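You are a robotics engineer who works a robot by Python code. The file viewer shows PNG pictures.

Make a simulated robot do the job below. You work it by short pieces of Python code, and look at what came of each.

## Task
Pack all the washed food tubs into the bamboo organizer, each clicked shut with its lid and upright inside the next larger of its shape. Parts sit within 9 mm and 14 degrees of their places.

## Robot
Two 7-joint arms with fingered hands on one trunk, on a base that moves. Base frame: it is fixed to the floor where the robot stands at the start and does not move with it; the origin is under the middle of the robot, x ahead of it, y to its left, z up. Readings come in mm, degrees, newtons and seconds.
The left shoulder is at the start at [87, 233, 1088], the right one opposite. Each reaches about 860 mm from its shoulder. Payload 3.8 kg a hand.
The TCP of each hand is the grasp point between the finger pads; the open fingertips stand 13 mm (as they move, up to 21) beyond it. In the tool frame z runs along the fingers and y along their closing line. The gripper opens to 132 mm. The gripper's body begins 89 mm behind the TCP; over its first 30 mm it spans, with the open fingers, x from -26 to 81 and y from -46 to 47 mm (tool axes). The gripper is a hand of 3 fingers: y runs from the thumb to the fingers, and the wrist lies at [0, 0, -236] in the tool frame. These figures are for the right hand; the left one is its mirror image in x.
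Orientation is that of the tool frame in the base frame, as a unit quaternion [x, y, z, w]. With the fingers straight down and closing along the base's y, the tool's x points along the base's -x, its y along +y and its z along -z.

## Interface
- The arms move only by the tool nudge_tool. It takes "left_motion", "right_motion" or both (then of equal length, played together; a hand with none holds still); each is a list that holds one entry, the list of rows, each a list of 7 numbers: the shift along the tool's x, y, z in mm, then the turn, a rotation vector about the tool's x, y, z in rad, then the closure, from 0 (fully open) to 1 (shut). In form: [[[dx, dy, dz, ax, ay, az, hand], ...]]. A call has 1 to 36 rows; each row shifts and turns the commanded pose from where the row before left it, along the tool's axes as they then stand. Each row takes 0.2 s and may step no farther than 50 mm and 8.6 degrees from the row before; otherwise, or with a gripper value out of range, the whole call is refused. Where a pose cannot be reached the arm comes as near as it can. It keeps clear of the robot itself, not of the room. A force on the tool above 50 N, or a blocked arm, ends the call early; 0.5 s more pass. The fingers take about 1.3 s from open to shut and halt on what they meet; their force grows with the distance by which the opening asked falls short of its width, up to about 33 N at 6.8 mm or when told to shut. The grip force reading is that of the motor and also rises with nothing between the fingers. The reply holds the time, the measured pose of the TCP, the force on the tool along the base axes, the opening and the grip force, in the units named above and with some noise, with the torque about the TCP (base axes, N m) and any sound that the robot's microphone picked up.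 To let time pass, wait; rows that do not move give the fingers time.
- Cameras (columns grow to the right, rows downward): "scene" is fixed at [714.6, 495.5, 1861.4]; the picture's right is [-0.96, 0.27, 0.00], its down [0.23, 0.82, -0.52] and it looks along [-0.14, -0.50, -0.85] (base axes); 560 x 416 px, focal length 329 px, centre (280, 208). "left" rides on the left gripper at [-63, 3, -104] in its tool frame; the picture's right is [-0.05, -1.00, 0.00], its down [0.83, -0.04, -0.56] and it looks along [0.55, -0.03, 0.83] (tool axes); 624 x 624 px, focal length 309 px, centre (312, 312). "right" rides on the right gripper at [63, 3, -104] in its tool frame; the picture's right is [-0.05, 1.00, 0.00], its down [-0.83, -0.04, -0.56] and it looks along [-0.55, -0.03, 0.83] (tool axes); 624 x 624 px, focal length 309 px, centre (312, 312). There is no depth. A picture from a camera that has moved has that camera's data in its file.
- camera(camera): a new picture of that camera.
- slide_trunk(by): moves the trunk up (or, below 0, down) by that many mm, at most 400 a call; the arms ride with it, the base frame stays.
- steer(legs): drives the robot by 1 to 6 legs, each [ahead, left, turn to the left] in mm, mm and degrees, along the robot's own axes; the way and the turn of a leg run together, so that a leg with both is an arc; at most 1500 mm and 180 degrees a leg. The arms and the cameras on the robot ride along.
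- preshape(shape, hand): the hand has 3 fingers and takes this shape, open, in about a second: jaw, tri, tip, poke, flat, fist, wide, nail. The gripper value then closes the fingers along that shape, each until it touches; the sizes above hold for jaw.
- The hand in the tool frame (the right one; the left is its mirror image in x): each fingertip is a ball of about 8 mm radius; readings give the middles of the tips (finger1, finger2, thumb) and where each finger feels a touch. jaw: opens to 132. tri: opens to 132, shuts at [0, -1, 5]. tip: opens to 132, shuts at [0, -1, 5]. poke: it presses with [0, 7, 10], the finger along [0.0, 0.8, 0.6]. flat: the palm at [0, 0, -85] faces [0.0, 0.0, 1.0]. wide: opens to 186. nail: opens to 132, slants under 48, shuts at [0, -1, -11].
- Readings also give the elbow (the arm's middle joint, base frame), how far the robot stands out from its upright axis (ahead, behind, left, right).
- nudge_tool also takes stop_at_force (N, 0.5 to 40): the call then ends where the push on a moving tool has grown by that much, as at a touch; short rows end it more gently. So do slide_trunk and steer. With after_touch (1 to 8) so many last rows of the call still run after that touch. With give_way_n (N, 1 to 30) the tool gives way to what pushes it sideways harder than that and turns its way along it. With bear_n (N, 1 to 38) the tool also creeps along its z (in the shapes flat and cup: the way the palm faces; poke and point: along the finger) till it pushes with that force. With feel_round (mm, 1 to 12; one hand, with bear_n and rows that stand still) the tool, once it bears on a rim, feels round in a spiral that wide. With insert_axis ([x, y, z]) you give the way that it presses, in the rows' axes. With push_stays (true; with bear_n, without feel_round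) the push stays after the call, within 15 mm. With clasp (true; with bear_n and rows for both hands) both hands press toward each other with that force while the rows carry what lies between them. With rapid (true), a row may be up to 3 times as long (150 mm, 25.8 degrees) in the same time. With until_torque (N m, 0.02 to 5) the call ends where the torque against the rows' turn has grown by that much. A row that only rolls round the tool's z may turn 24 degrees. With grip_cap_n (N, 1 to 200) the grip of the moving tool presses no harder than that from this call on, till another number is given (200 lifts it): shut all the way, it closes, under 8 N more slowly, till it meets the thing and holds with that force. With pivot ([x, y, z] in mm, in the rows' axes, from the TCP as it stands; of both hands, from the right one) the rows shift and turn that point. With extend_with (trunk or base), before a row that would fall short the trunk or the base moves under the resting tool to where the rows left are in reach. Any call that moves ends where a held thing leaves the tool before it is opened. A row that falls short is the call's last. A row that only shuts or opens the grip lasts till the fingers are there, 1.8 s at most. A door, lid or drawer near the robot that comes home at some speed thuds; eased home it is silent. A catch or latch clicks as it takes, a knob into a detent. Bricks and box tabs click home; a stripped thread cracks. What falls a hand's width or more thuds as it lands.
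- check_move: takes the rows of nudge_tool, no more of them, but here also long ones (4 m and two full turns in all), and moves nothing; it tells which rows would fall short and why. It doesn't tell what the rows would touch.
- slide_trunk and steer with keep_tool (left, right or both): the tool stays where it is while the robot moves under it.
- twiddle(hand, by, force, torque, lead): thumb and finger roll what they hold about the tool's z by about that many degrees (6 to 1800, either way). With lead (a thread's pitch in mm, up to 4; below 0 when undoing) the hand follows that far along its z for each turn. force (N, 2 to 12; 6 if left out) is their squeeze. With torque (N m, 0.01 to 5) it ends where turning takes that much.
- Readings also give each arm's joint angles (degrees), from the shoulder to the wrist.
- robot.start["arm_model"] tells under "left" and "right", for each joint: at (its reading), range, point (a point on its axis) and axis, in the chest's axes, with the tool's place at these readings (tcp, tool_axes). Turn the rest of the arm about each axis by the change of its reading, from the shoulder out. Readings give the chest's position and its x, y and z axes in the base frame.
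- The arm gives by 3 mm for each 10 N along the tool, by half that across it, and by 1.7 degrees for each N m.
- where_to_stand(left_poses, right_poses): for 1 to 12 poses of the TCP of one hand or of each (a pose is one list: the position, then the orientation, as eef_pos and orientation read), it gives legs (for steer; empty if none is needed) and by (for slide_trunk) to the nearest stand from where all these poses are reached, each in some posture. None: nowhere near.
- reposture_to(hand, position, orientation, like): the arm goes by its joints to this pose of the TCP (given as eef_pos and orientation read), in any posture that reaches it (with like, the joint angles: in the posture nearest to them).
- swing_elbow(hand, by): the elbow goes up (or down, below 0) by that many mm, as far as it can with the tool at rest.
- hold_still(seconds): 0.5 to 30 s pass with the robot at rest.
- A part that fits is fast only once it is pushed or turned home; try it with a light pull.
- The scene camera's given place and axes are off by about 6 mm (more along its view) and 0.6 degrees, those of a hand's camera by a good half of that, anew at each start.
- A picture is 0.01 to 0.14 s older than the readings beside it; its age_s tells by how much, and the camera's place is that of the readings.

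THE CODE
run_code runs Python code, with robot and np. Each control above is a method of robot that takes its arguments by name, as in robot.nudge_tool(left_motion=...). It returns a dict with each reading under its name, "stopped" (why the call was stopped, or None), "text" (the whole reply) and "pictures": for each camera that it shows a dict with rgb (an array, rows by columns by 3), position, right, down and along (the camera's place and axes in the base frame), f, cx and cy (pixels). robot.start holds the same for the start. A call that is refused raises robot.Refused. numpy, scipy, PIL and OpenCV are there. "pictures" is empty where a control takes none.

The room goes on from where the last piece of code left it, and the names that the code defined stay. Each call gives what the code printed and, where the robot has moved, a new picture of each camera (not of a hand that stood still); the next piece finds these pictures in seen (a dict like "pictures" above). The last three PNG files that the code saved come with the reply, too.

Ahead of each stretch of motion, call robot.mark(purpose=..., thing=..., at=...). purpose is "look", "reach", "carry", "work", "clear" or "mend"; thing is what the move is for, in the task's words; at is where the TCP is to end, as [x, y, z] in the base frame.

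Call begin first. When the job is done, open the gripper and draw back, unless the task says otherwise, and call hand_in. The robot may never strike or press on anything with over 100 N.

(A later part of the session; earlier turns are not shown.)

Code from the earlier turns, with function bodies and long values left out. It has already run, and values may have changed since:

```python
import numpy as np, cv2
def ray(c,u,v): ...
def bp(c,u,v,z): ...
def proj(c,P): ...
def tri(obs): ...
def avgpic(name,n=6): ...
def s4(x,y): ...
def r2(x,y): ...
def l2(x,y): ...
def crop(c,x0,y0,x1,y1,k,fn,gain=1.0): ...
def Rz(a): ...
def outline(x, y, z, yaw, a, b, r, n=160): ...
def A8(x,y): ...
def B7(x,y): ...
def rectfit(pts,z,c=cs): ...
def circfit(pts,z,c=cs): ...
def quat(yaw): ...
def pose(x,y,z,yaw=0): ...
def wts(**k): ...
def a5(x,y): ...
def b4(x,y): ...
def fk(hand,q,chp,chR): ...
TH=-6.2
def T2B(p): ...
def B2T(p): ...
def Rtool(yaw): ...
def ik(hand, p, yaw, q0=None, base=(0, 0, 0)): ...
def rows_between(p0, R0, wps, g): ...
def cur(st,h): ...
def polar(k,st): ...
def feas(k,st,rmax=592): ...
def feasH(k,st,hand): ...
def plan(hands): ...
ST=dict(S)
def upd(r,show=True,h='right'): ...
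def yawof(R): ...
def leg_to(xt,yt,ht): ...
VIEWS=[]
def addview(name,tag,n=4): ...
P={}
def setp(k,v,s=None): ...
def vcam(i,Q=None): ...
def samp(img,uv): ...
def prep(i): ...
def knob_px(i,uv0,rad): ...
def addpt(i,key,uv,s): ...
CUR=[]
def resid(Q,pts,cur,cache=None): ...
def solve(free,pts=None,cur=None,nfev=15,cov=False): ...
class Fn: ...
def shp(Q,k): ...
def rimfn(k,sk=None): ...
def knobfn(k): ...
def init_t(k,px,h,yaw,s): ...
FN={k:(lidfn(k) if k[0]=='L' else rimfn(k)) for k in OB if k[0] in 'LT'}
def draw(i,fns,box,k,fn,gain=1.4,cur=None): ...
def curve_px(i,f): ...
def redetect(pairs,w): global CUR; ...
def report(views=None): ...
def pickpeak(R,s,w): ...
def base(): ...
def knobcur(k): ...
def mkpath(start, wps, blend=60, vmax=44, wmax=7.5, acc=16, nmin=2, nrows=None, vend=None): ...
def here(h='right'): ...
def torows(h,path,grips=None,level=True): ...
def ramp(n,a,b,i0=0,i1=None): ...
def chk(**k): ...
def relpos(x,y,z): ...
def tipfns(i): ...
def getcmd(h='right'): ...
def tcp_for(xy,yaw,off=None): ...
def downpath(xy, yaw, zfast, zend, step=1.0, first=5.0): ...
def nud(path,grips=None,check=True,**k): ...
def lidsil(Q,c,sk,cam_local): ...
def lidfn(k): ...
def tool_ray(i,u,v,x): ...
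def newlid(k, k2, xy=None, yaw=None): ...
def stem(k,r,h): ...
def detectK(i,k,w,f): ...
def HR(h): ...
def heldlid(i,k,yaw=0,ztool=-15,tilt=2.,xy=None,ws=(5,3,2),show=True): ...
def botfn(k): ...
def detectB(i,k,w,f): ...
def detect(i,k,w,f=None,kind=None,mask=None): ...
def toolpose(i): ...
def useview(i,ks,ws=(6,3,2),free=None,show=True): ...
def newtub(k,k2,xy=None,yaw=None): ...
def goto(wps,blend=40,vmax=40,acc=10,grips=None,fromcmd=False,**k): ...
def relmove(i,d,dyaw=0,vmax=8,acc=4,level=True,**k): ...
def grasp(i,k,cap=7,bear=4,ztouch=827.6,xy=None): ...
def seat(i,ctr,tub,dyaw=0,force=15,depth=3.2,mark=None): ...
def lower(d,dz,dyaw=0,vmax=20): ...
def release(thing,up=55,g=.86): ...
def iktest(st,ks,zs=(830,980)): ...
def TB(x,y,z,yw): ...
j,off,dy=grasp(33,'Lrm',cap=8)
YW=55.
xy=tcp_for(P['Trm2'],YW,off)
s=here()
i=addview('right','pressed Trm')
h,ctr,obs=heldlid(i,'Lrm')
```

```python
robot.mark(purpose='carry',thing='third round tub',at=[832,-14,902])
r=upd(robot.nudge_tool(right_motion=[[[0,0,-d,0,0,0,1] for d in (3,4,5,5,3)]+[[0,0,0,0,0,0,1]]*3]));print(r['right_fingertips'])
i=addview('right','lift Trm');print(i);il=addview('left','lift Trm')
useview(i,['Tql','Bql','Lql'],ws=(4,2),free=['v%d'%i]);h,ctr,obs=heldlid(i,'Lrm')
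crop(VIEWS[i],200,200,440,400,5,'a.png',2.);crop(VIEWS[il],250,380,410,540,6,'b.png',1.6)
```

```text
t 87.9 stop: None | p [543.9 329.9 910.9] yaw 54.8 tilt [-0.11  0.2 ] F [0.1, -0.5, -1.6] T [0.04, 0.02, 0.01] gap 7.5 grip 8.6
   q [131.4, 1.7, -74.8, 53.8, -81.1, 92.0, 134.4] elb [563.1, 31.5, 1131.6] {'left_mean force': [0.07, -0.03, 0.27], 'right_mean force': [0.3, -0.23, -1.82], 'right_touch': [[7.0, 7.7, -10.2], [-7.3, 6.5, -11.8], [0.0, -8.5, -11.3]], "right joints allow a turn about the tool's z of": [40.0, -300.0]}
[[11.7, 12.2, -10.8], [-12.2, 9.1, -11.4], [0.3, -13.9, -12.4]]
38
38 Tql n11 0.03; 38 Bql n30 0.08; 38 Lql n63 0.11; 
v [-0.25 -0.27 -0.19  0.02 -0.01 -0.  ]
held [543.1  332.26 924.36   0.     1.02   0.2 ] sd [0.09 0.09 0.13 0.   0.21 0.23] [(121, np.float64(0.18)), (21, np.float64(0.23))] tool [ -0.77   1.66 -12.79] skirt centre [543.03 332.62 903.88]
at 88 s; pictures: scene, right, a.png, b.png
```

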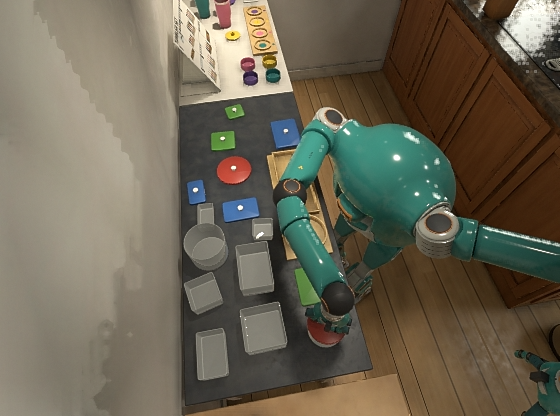

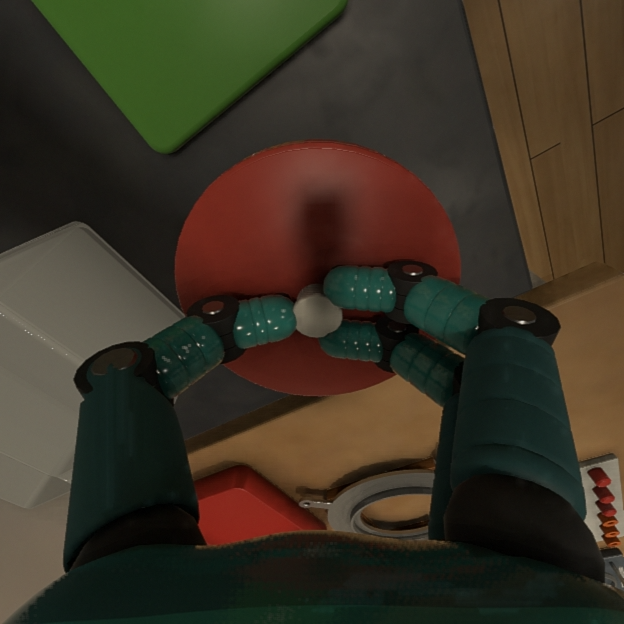

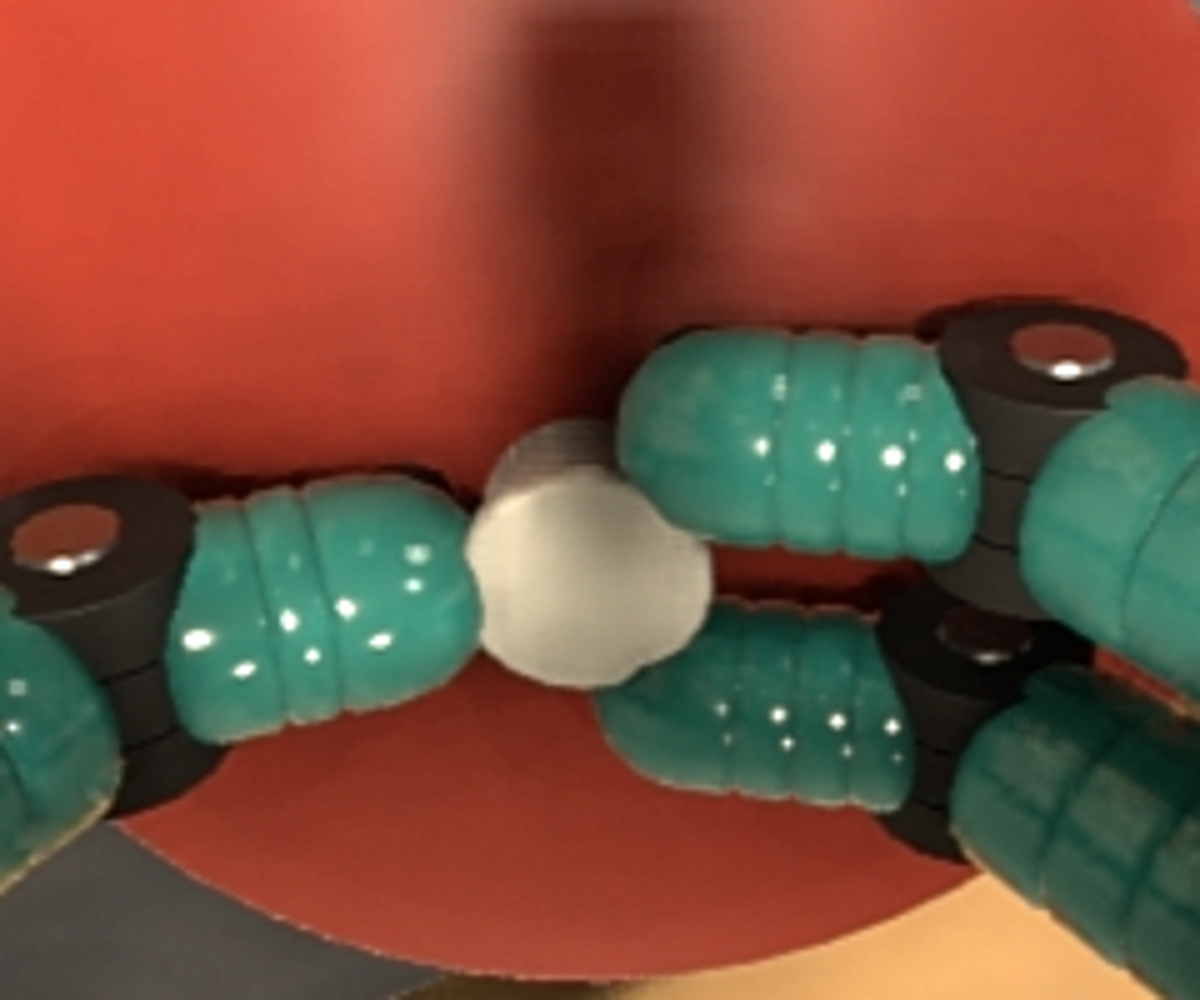

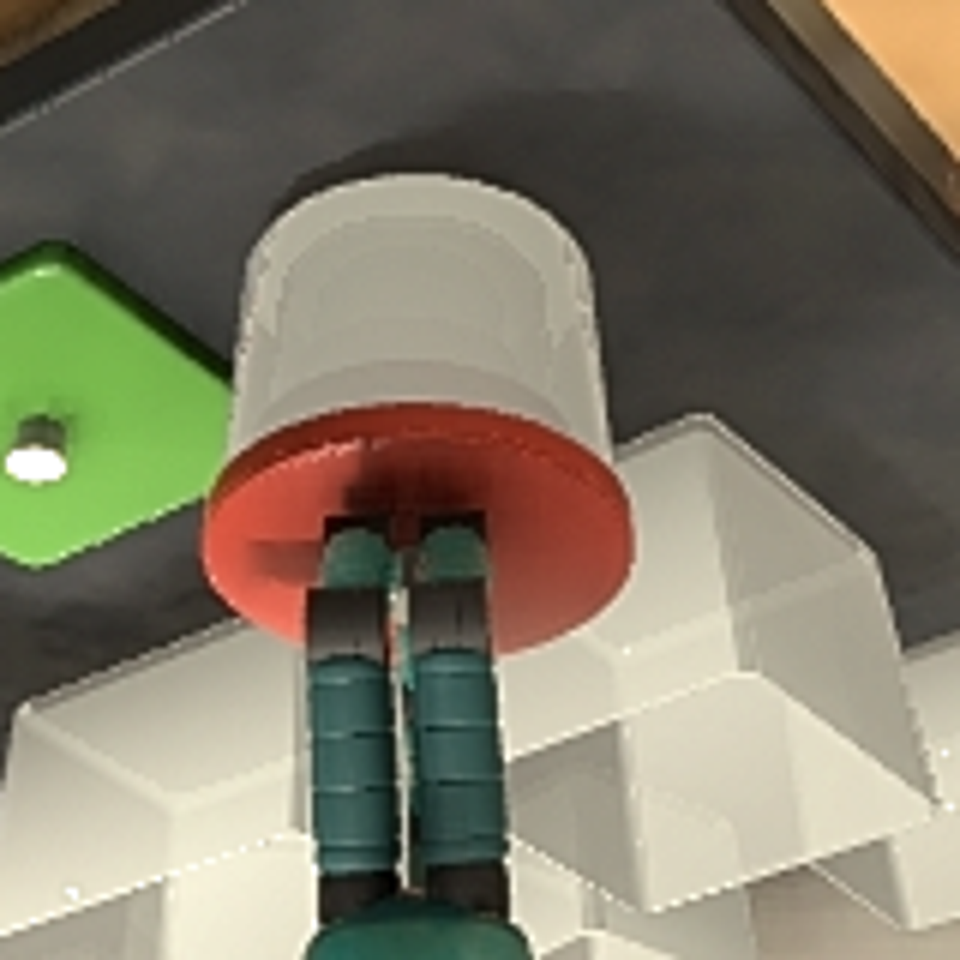

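```python
p,R=toolpose(38);off=R.T@(ctr-p);YW=18.;xy=tcp_for(P['Trl'],YW,off)
s=here();r=goto([(s[0],s[1],1012,s[3]),(*xy,1018,YW),(*xy,1008,YW)],blend=[55,9],vmax=32,acc=5)
i=addview('right','Trm over Trl');print(i)
useview(i,['Trl','Brl','Tbs','Bbs','Tqm','Bqm','Tbl','Lbs'],ws=(5,3,2),free=['v%d'%i,'Trl','Tbs','Tqm']);h,ctr,obs=heldlid(i,'Lrm');print(ctr-P['Trl'][[0,1,3]],P['Trl'])
draw(i,[FN['hl'],FN['hk']]+[o['fn'] for o in CUR if o['view']==i],(0,0,624,560),2,'a.png',1.6)
```

```text
t 92.9 stop: None | p [ 831.1  -16.1 1009.5] yaw 18.2 tilt [ 0.28 -0.3 ] F [-0.9, 0.3, -1.9] T [0.03, 0.01, -0.04] gap 7.4 grip 8.7
   q [127.5, 59.0, -77.4, 72.2, -76.1, 101.6, 133.6] elb [668.4, -255.9, 1179.9] {'right_touch': [[8.3, 8.2, -9.8], [-7.9, 6.8, -11.8], [-0.4, -7.3, -10.7]], "right joints allow a turn about the tool's z of": [40.0, -300.0]}
   rows 23 aim [ 831.54  -16.56 1008.     18.  ] tips [[11.7, 12.2, -10.8], [-12.2, 9.1, -11.4], [0.1, -14.6, -12.1]]
40
40 Trl n51 0.22; 40 Tbs n153 0.70; 40 Bbs n77 0.43; 40 Tqm n48 0.07; 40 Bqm n18 0.11; 40 Tbl n56 0.11; 40 Lbs n11 0.67; 
v [ 0.36 -1.45  0.3   0.08 -0.04 -0.02]
held [ 831.63  -12.58 1021.97    0.      0.71   -0.5 ] sd [0.09 0.08 0.15 0.   0.24 0.17] [(121, np.float64(0.24)), (12, np.float64(0.2))] tool [ -0.96   1.62 -12.55] skirt centre [ 831.81  -12.33 1001.49]
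[-0.14  2.22 80.19] [831.94 -14.55   0.   921.3 ]
at 93 s; pictures: scene, right, a.png
```

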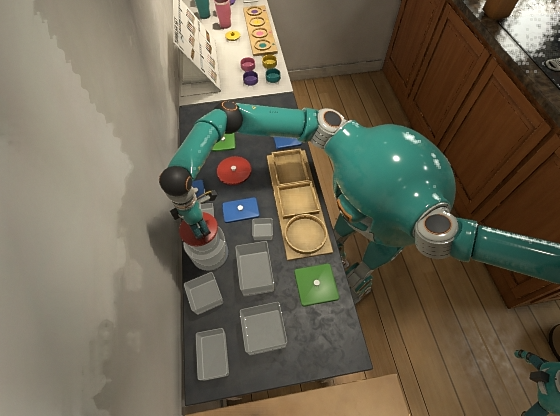

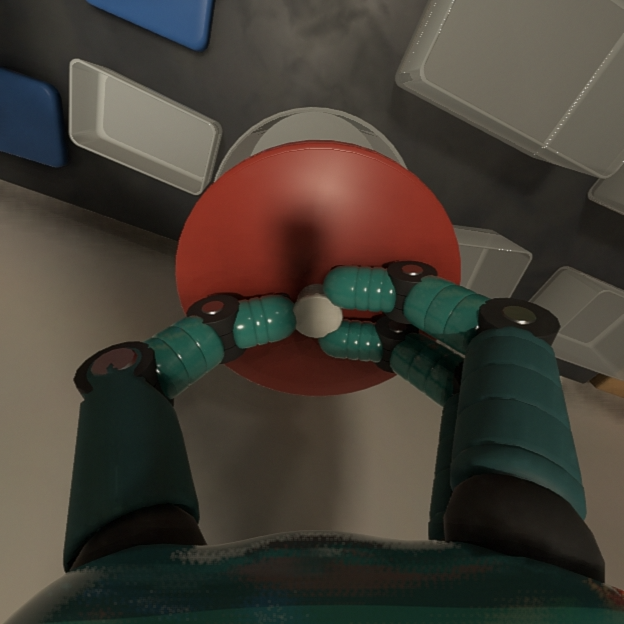

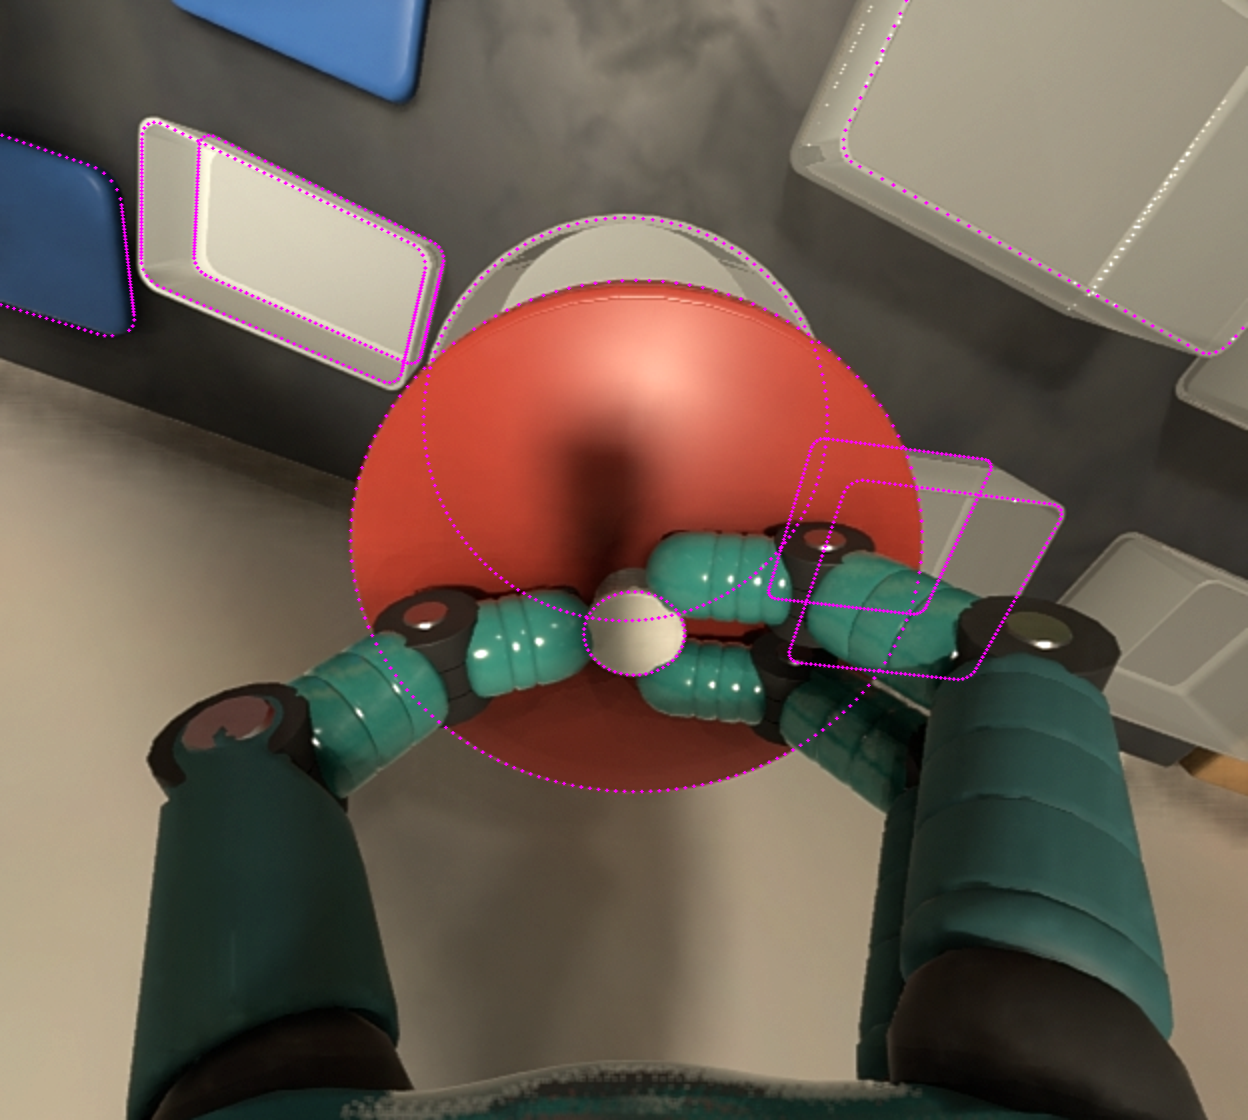

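```python
d=P['Trl'][:2]-(ctr+HR(h)@[0,0,-35])[:2]
r=lower(d,893.9-ctr[2]+.5,vmax=24)
i=addview('right','Trm in Trl');print(i)
useview(i,['Trl','Tbs','Bbs','Tqm','Bqm','Tbl','Bbl','Lbm'],ws=(4,2),free=['v%d'%i]);h,ctr,obs=heldlid(i,'Lrm');print(ctr-P['Trl'][[0,1,3]])
draw(i,[FN['hl'],FN['hk'],FN['Trl']],(100,80,530,480),3,'a.png',1.6)
```

```text
t 95.2 stop: None | p [831.8 -16.2 904.1] yaw 18.4 tilt [-0.23 -0.04] F [0.4, -0.6, -0.2] T [0.06, 0.02, 0.01] gap 7.9 grip 8.4
   q [117.2, 60.1, -79.0, 79.6, -80.3, 90.8, 136.1] elb [677.0, -270.9, 1130.4] {'right_touch': [[8.1, 8.0, -8.2], [-8.2, 6.6, -11.3], [1.5, -8.9, -11.7]], "right joints allow a turn about the tool's z of": [30.0, -300.0]}
   rows 11 aim [830.93 -18.75 902.41  18.19]
41
41 Trl n120 0.53; 41 Tbs n35 0.07; 41 Bbs n53 0.24; 41 Tqm n43 0.13; 41 Bqm n20 0.14; 41 Tbl n15 0.22; 41 Bbl n44 0.22; 41 Lbm n9 0.20; 
v [ 0.92 -1.05 -0.73  0.04  0.09 -0.05]
held [832.04 -13.86 915.88   0.    -0.34   0.6 ] sd [0.08 0.08 0.14 0.   0.22 0.16] [(121, np.float64(0.14)), (10, np.float64(0.1))] tool [ -1.24   0.93 -12.68] skirt centre [831.82 -13.98 895.39]
[ -0.12   0.57 -25.91]
at 95 s; pictures: scene, right, a.png
```

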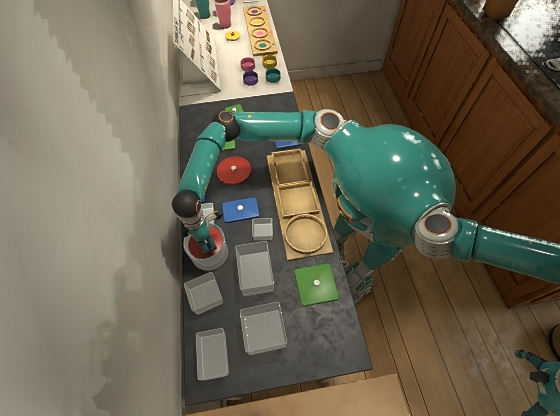

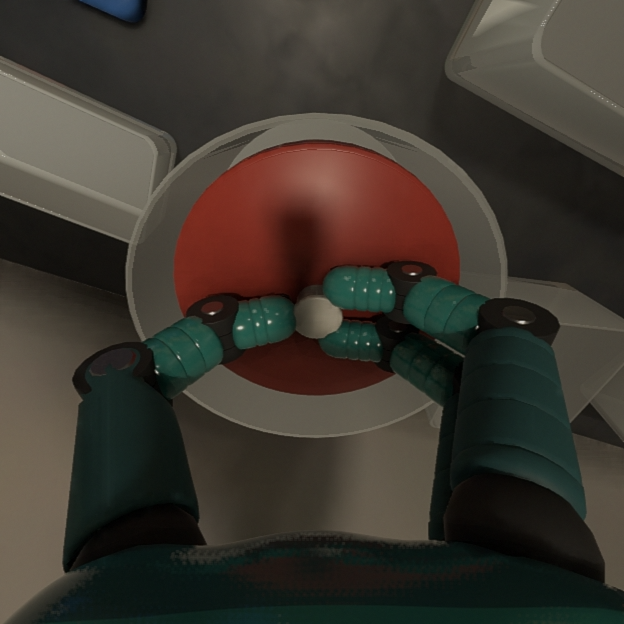

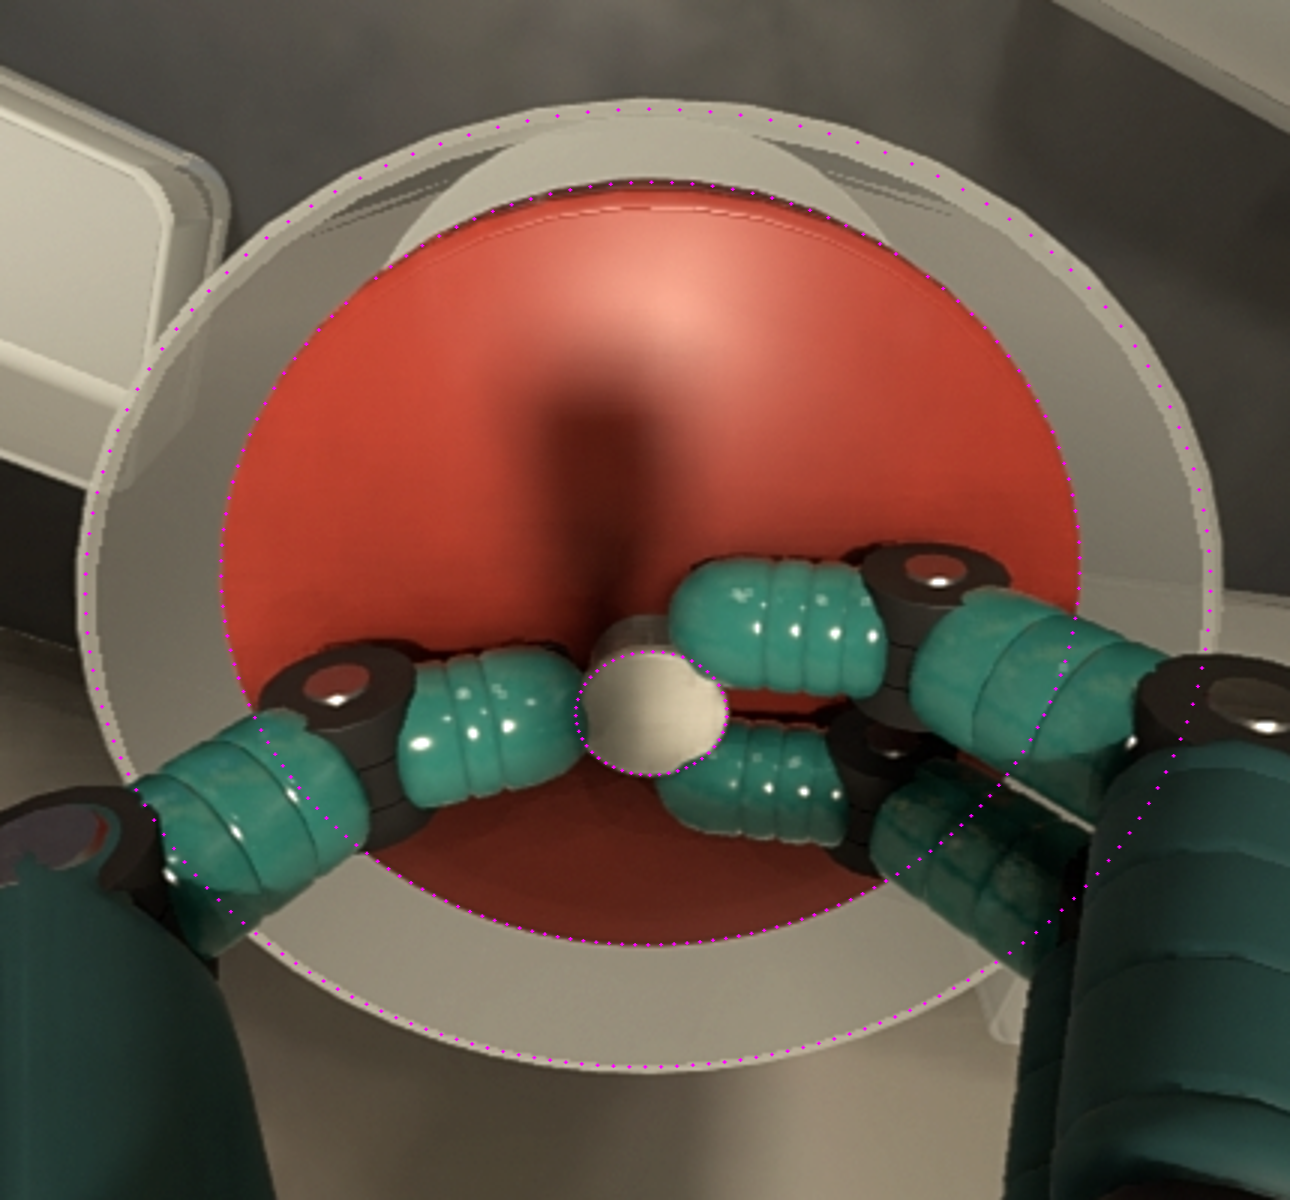

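```python
r=release('third round tub',up=60,g=.84)
i=addview('right','above Trl');print(i)
newtub('Trl','Trl2')
useview(i,['Trl2','Tbs','Bbs','Tqm','Bqm','Tbl','Bbl','Lbm'],ws=(4,2),free=['v%d'%i,'Trl2']);print(P['Trl2'],P['Trl'])
p,R=toolpose(i);h,ctr,obs=heldlid(i,'Lrm',ztool=p[2]-915.5,xy=P['Trl2'][:2],ws=(6,3,2));print(ctr[:2]-P['Trl2'][:2])
sd=solve(list(P),nfev=2)
for k in ['cal_right','Tbs','STbs','Tqm','STqm','Tqs','STqs','Lqs','SLqs','Lqm','SLqm','Lbs','SLbs','Trl2','STrl']: print(k,P[k],sd[k])
for st in [(205,80,22),(210,75,22),(205,70,25)]: iktest(st,['Lqs','Tqs','Tqm','Lqm','Tql','Lbs','Tbs'],zs=(830,940))
```

```text
t 98.0 stop: None | p [830.4 -18.  962.3] yaw 18.4 tilt [-0.11 -0.02] F [0.9, -0.6, 0.0] T [0.04, -0.05, 0.01] gap 27.2 grip 0.0
   q [122.2, 60.3, -77.1, 76.8, -77.9, 97.1, 135.0] elb [672.8, -268.0, 1157.4] {"right joints allow a turn about the tool's z of": [40.0, -300.0]}
42
42 Trl2 n110 0.18; 42 Tbs n154 0.94; 42 Bbs n77 0.44; 42 Tqm n42 0.07; 42 Bqm n30 0.11; 42 Tbl n25 0.16; 42 Bbl n54 0.28; 42 Lbm n34 0.17; 
v [ 0.    0.03 -0.57  0.04 -0.03 -0.02]
[831.96 -14.44   0.   921.37] [831.94 -14.55   0.   921.3 ]
held [831.89 -13.74 914.82   0.    -0.41   0.34] sd [0.12 0.12 0.28 0.   0.36 0.31] [(132, np.float64(0.16)), (35, np.float64(0.18))] tool [-2.78  2.2  46.97] skirt centre [831.77 -13.89 894.33]
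[-0.19  0.55]
cal_right [-0.2  -0.24 -5.19 -0.03  0.14 -0.2 ] [0.27 0.28 0.26 0.02 0.02 0.02]
Tbs [ 820.55 -149.91   -8.55  852.58] [0.36 0.36 0.1  0.33]
STbs [26.9  48.91  6.48] [0.07 0.09 0.33]
Tqm [870.75 130.53   8.2  878.66] [0.42 0.38 0.11 0.3 ]
STqm [46.18  6.79] [0.11 0.41]
Tqs [636.89 -43.38 -13.88 856.41] [0.32 0.32 0.21 0.3 ]
STqs [33.91  6.59] [0.07 0.6 ]
Lqs [ 606.27 -665.61    4.84] [0.33 0.32 0.33]
SLqs [37.6   9.44] [0.14 0.6 ]
Lqm [ 690.38 -508.46   -9.36] [0.31 0.3  0.09]
SLqm [49.51  8.16] [0.08 0.3 ]
Lbs [ 839.9  -279.62   -2.13] [0.35 0.36 0.13]
SLbs [30.53 52.33  9.18] [0.08 0.13 0.65]
Trl2 [832.72 -14.64   0.   921.22] [0.38 0.36 0.   0.24]
STrl [64.12] [0.1]
(205, 80, 22) Lqs r575 d-79 q4 55 q2 126 e0 | Tqs r305 d4 q4 132 q2 87 e0 | Tqm r591 d12 q4 52 q2 40 e0 | Lqm r494 d-62 q4 87 q2 125 e0 | Tql r571 d34 q4 60 q2 23 e0 | Lbs r506 d-30 q4 85 q2 95 e0 | Tbs r468 d-15 q4 94 q2 88 e0
(210, 75, 22) Lqs r568 d-79 q4 58 q2 128 e0 | Tqs r303 d5 q4 132 q2 85 e0 | Tqm r590 d13 q4 52 q2 39 e0 | Lqm r487 d-62 q4 89 q2 126 e0 | Tql r573 d34 q4 60 q2 22 e0 | Lbs r501 d-30 q4 87 q2 95 e0 | Tbs r463 d-15 q4 95 q2 88 e0
(205, 70, 25) Lqs r569 d-83 q4 57 q2 132 e0 | Tqs r297 d2 q4 134 q2 89 e0 | Tqm r584 d10 q4 55 q2 44 e0 | Lqm r485 d-65 q4 89 q2 130 e0 | Tql r567 d32 q4 62 q2 26 e0 | Lbs r496 d-33 q4 88 q2 99 e0 | Tbs r458 d-18 q4 97 q2 92 e0
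at 98 s; pictures: scene, right
```

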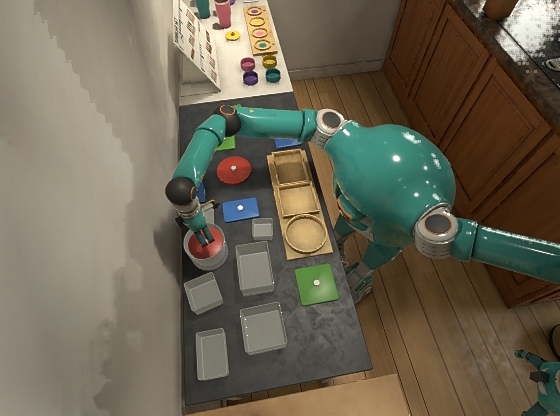

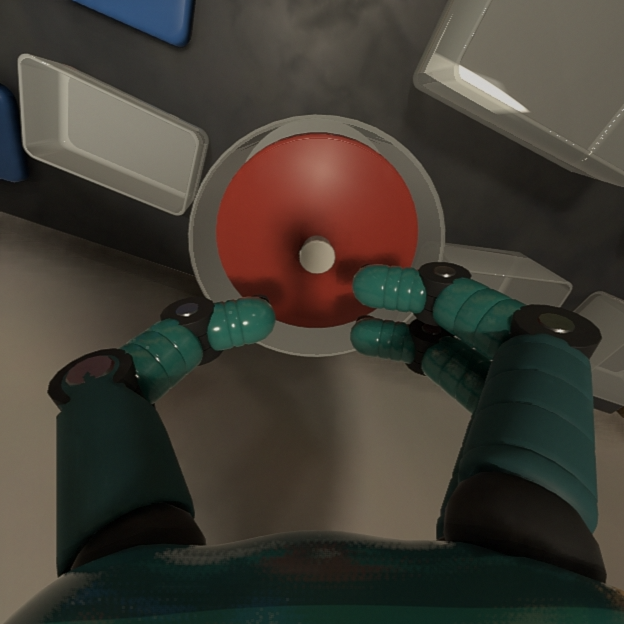

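```python
YW=36.6;xy=tcp_for(P['Lqs'],YW)
robot.mark(purpose='reach',thing='lid of the small square tub',at=[*map(float,xy),827])
r=upd(robot.steer(legs=[leg_to(205,72,24)]));print(B2T(base()),base()[2]-TH)
i=addview('right','stand3');print(i)
useview(i,['Trl2','Tbs','Tqm','Bqm','Tbl','Bbl','Tbm','Bbm','Bql'],ws=(4,2),free=['v%d'%i,'Tqm','Tbm'])
draw(i,[o['fn'] for o in CUR if o['view']==i],(0,0,624,460),3,'a.png',1.5)
r=goto([TB(790,-230,950,22),(*xy,895,YW),(*xy,848,YW)],blend=[200,45],vmax=46,acc=12)
i=addview('right','over Lqs');print(i)
useview(i,['Lqs','Kqs','Lqm','Kqm','Lrl','Krl'],ws=(4,2),free=['v%d'%i,'Lqs','SLqs'])
p,R=toolpose(i);print(p,R.T@(np.r_[P['Lqs'][:2],P['zk']]-p),P['Lqs'],P['SLqs'])
```

```text
t 99.8 stop: None | p [838.3  46.7 963.1] yaw 17.4 tilt [ 0.02 -0.11] F [-0.8, -0.2, -0.4] T [-0.01, -0.01, 0.02] gap 27.2 grip 0.1
   q [122.2, 60.2, -77.1, 76.7, -77.9, 97.2, 135.0] elb [673.8, -201.8, 1156.7] {}
[206.91  73.17  17.7 ] 23.9
43
43 Trl2 n122 0.17; 43 Tbs n49 0.15; 43 Tqm n93 0.10; 43 Bqm n77 0.20; 43 Tbl n44 0.14; 43 Bbl n39 0.15; 43 Tbm n21 0.13; 43 Bbm n51 0.29; 43 Bql n28 0.29; 
v [ 0.17 -1.01  1.28  0.04 -0.03 -0.03]
t 104.5 stop: None | p [ 607.4 -666.3  846.5] yaw 36.5 tilt [-0.25  0.04] F [0.6, 0.0, -0.2] T [0.01, 0.0, -0.01] gap 27.2 grip 0.1
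   q [117.2, 131.2, -124.1, 56.7, -61.7, 75.6, 14.1] elb [400.8, -462.3, 1144.2] {"right joints allow a turn about the tool's z of": [160.0, -190.0]}
   rows 21 aim [ 607.04 -666.65  848.     36.6 ] tips [[12.2, 23.0, -11.1], [-12.2, 21.7, -11.1], [0.0, -22.6, -12.3]]
44
44 Lqs n112 0.31; 44 Kqs n47 0.12; 44 Lqm n53 0.28; 44 Kqm n48 0.16; 44 Lrl n15 0.19; 
v [ 0.38 -0.49 -0.23 -0.02  0.01  0.01]
[ 607.44 -665.62  846.91] [0.86 0.71 5.93] [ 606.3  -665.56    4.77] [37.64  9.43]
at 104 s; pictures: scene, right, left, a.png
```

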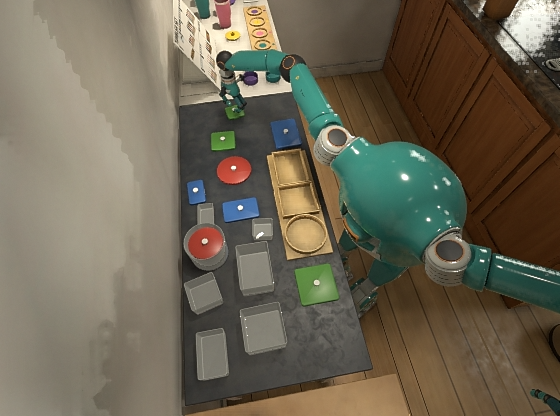

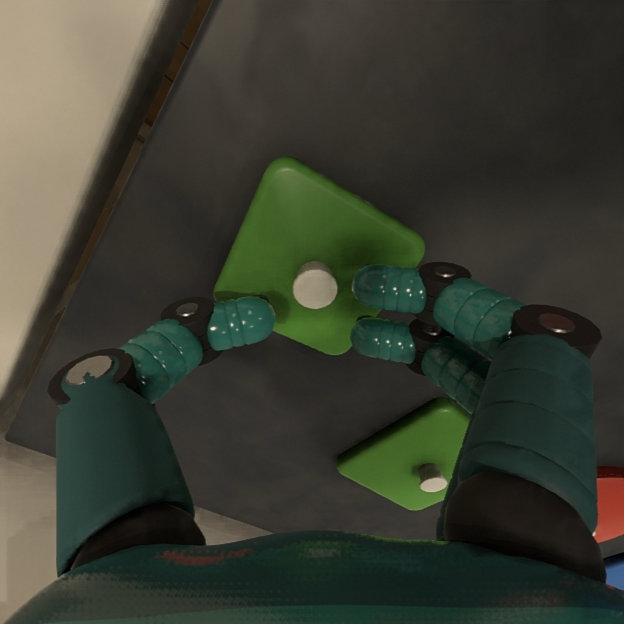

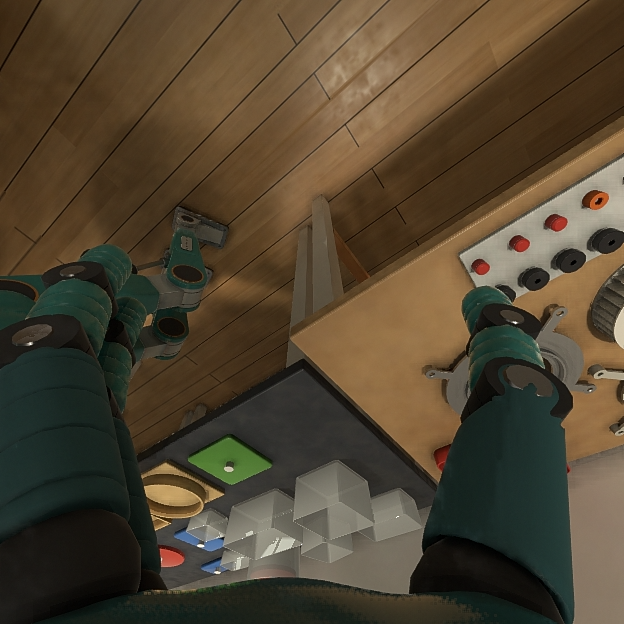

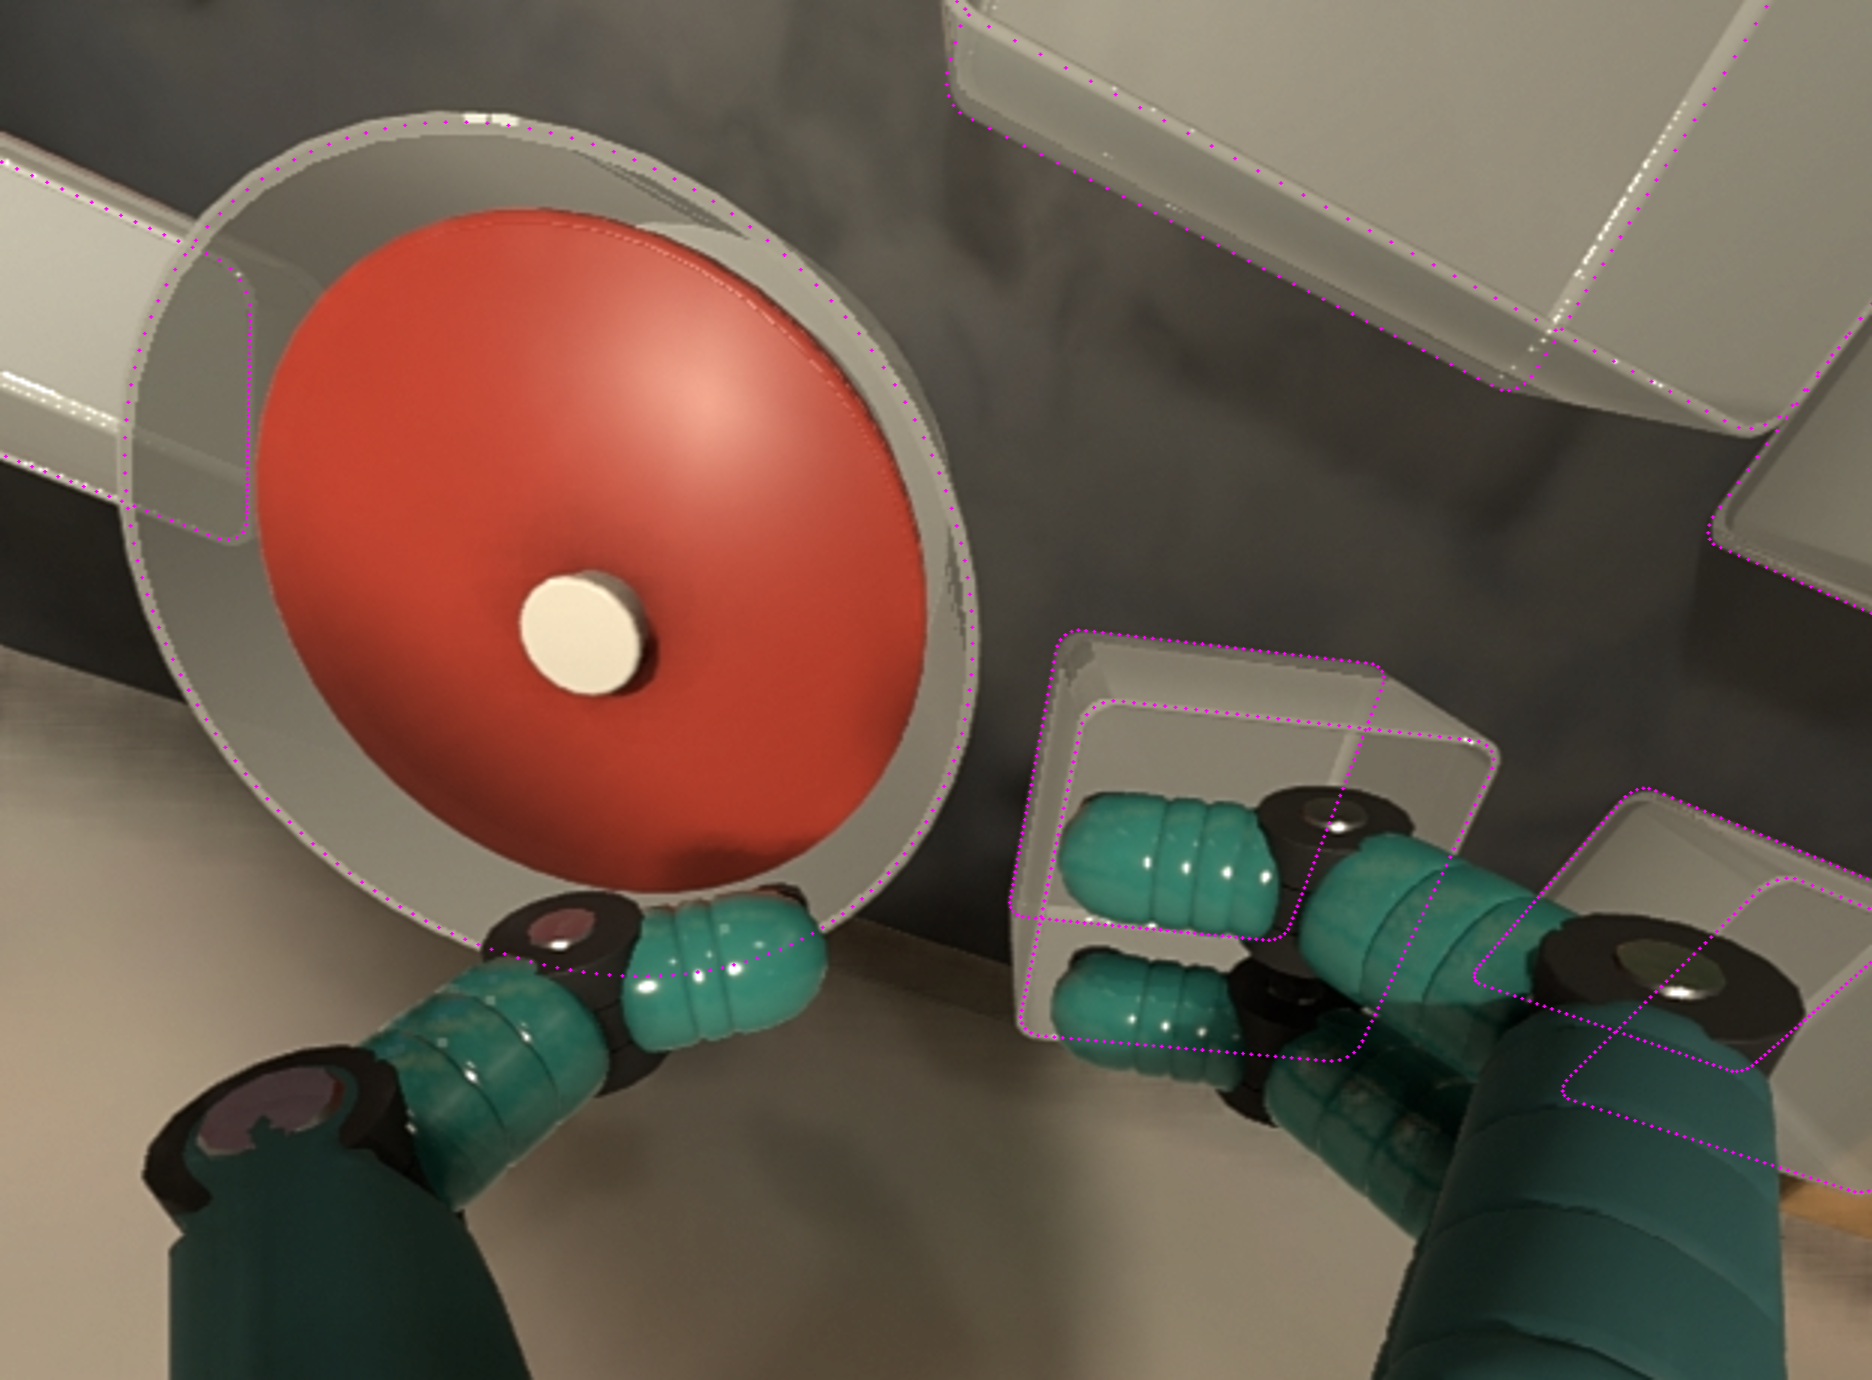

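```python
j,off,dy=grasp(44,'Lqs',cap=8);print(j,off,dy)
assert ST['right_grip_force']>6 and ST['right_finger_gap']>3
YW=P['Tqs'][2]-dy;xy=tcp_for(P['Tqs'],YW,off);print(YW)
robot.mark(purpose='carry',thing='lid of the small square tub',at=[*map(float,xy),858])
s=here();r=goto([(s[0],s[1],890,s[3]),TB(725,-230,900,(s[3]+YW)/2),(*xy,897,YW),(*xy,880,YW)],blend=[45,180,14],vmax=42,acc=7,fromcmd=True)
i=addview('right','lid over Tqs');print(i)
useview(i,['Tqs','Bqs','Lbm','Kbm','Tbl','Bbl','Tbs','Bbs','Trl2','Brl2'],ws=(4,2),free=['v%d'%i,'Tqs']);h,ctr,obs=heldlid(i,'Lqs',yaw=YW+dy);print(ctr-P['Tqs'][[0,1,3]],h[3]-P['Tqs'][2],P['Tqs'])
draw(i,[FN['hl'],FN['hk']]+[o['fn'] for o in CUR if o['view']==i],(0,100,624,560),3,'a.png',1.6)
```

```text
t 105.8 stop: None | p [ 605.9 -667.   830.1] yaw 36.4 tilt [ 0.07 -0.22] F [0.2, 0.1, 0.9] T [0.03, 0.0, 0.02] gap 27.2 grip 0.1
   q [118.9, 130.8, -128.5, 56.9, -60.1, 72.4, 13.6] elb [401.8, -459.0, 1141.9] {"right joints allow a turn about the tool's z of": [170.0, -180.0]}
t 108.4 stop: None | p [ 607.4 -667.1  826.1] yaw 36.4 tilt [ 0.11 -0.33] F [0.3, 0.5, 5.1] T [0.03, 0.05, -0.04] gap 9.9 grip 7.8
   q [119.5, 130.4, -129.9, 56.3, -59.5, 71.9, 13.2] elb [405.1, -458.7, 1138.0] {'left_mean force': [-0.14, 0.05, -0.02], 'right_mean force': [0.06, 0.11, 1.54], 'right_touch': [[8.5, 10.3, -7.8], [-8.6, 8.9, -9.8], [0.1, -9.6, -11.7]], "right joints allow a turn about the tool's z of": [170.0, -180.0]}
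   tips [[12.0, 11.6, -12.5], [-12.3, 10.9, -12.2], [-0.7, -15.3, -12.6]]
held [ 607.11 -668.14  840.66    5.45    0.14    0.74] sd [0.13 0.1  0.2  0.29 0.38 0.34] [(110, np.float64(0.37)), (23, np.float64(0.12))] tool [ -0.69   0.88 -15.  ] skirt centre [ 606.84 -668.09  820.14]
45 [-0.55  1.19  5.52] -30.91437703208281
17.037703502236333
cmd dz 1.5198760244647929
t 113.4 stop: None | p [632.5 -46.7 882.8] yaw 17.2 tilt [0.08 0.24] F [0.6, -0.2, 0.1] T [-0.03, 0.04, -0.02] gap 9.3 grip 7.6
   q [108.7, 87.5, -72.1, 136.2, -79.4, 84.3, 164.6] elb [616.5, -345.4, 1142.6] {'right_touch': [[7.9, 8.3, -12.4], [-9.5, 8.2, -11.3], [0.0, -8.4, -11.9]], "right joints allow a turn about the tool's z of": [0.0, -330.0]}
   rows 23 aim [636.72 -44.68 881.52  17.04] tips [[12.1, 11.2, -11.2], [-12.2, 10.8, -11.3], [-0.7, -15.3, -12.6]]
46
46 Bqs n38 0.32; 46 Lbm n84 0.65; 46 Kbm n48 0.22; 46 Tbl n56 0.12; 46 Bbl n21 0.10; 46 Tbs n68 0.08; 46 Bbs n13 0.83; 46 Brl2 n66 0.46; 
v [-0.22 -0.33  0.19 -0.03 -0.   -0.12]
held [634.16 -44.45 896.94 -12.79  -1.22  -0.78] sd [0.15 0.1  0.23 0.34 0.42 0.27] [(98, np.float64(0.28)), (22, np.float64(0.17))] tool [ -1.14   1.43 -13.62] skirt centre [634.44 -44.89 876.43]
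[-2.4  -1.52 19.99] 1.0969314977529283 [636.84 -43.37 -13.89 856.44]
at 113 s; pictures: scene, right, a.png
```

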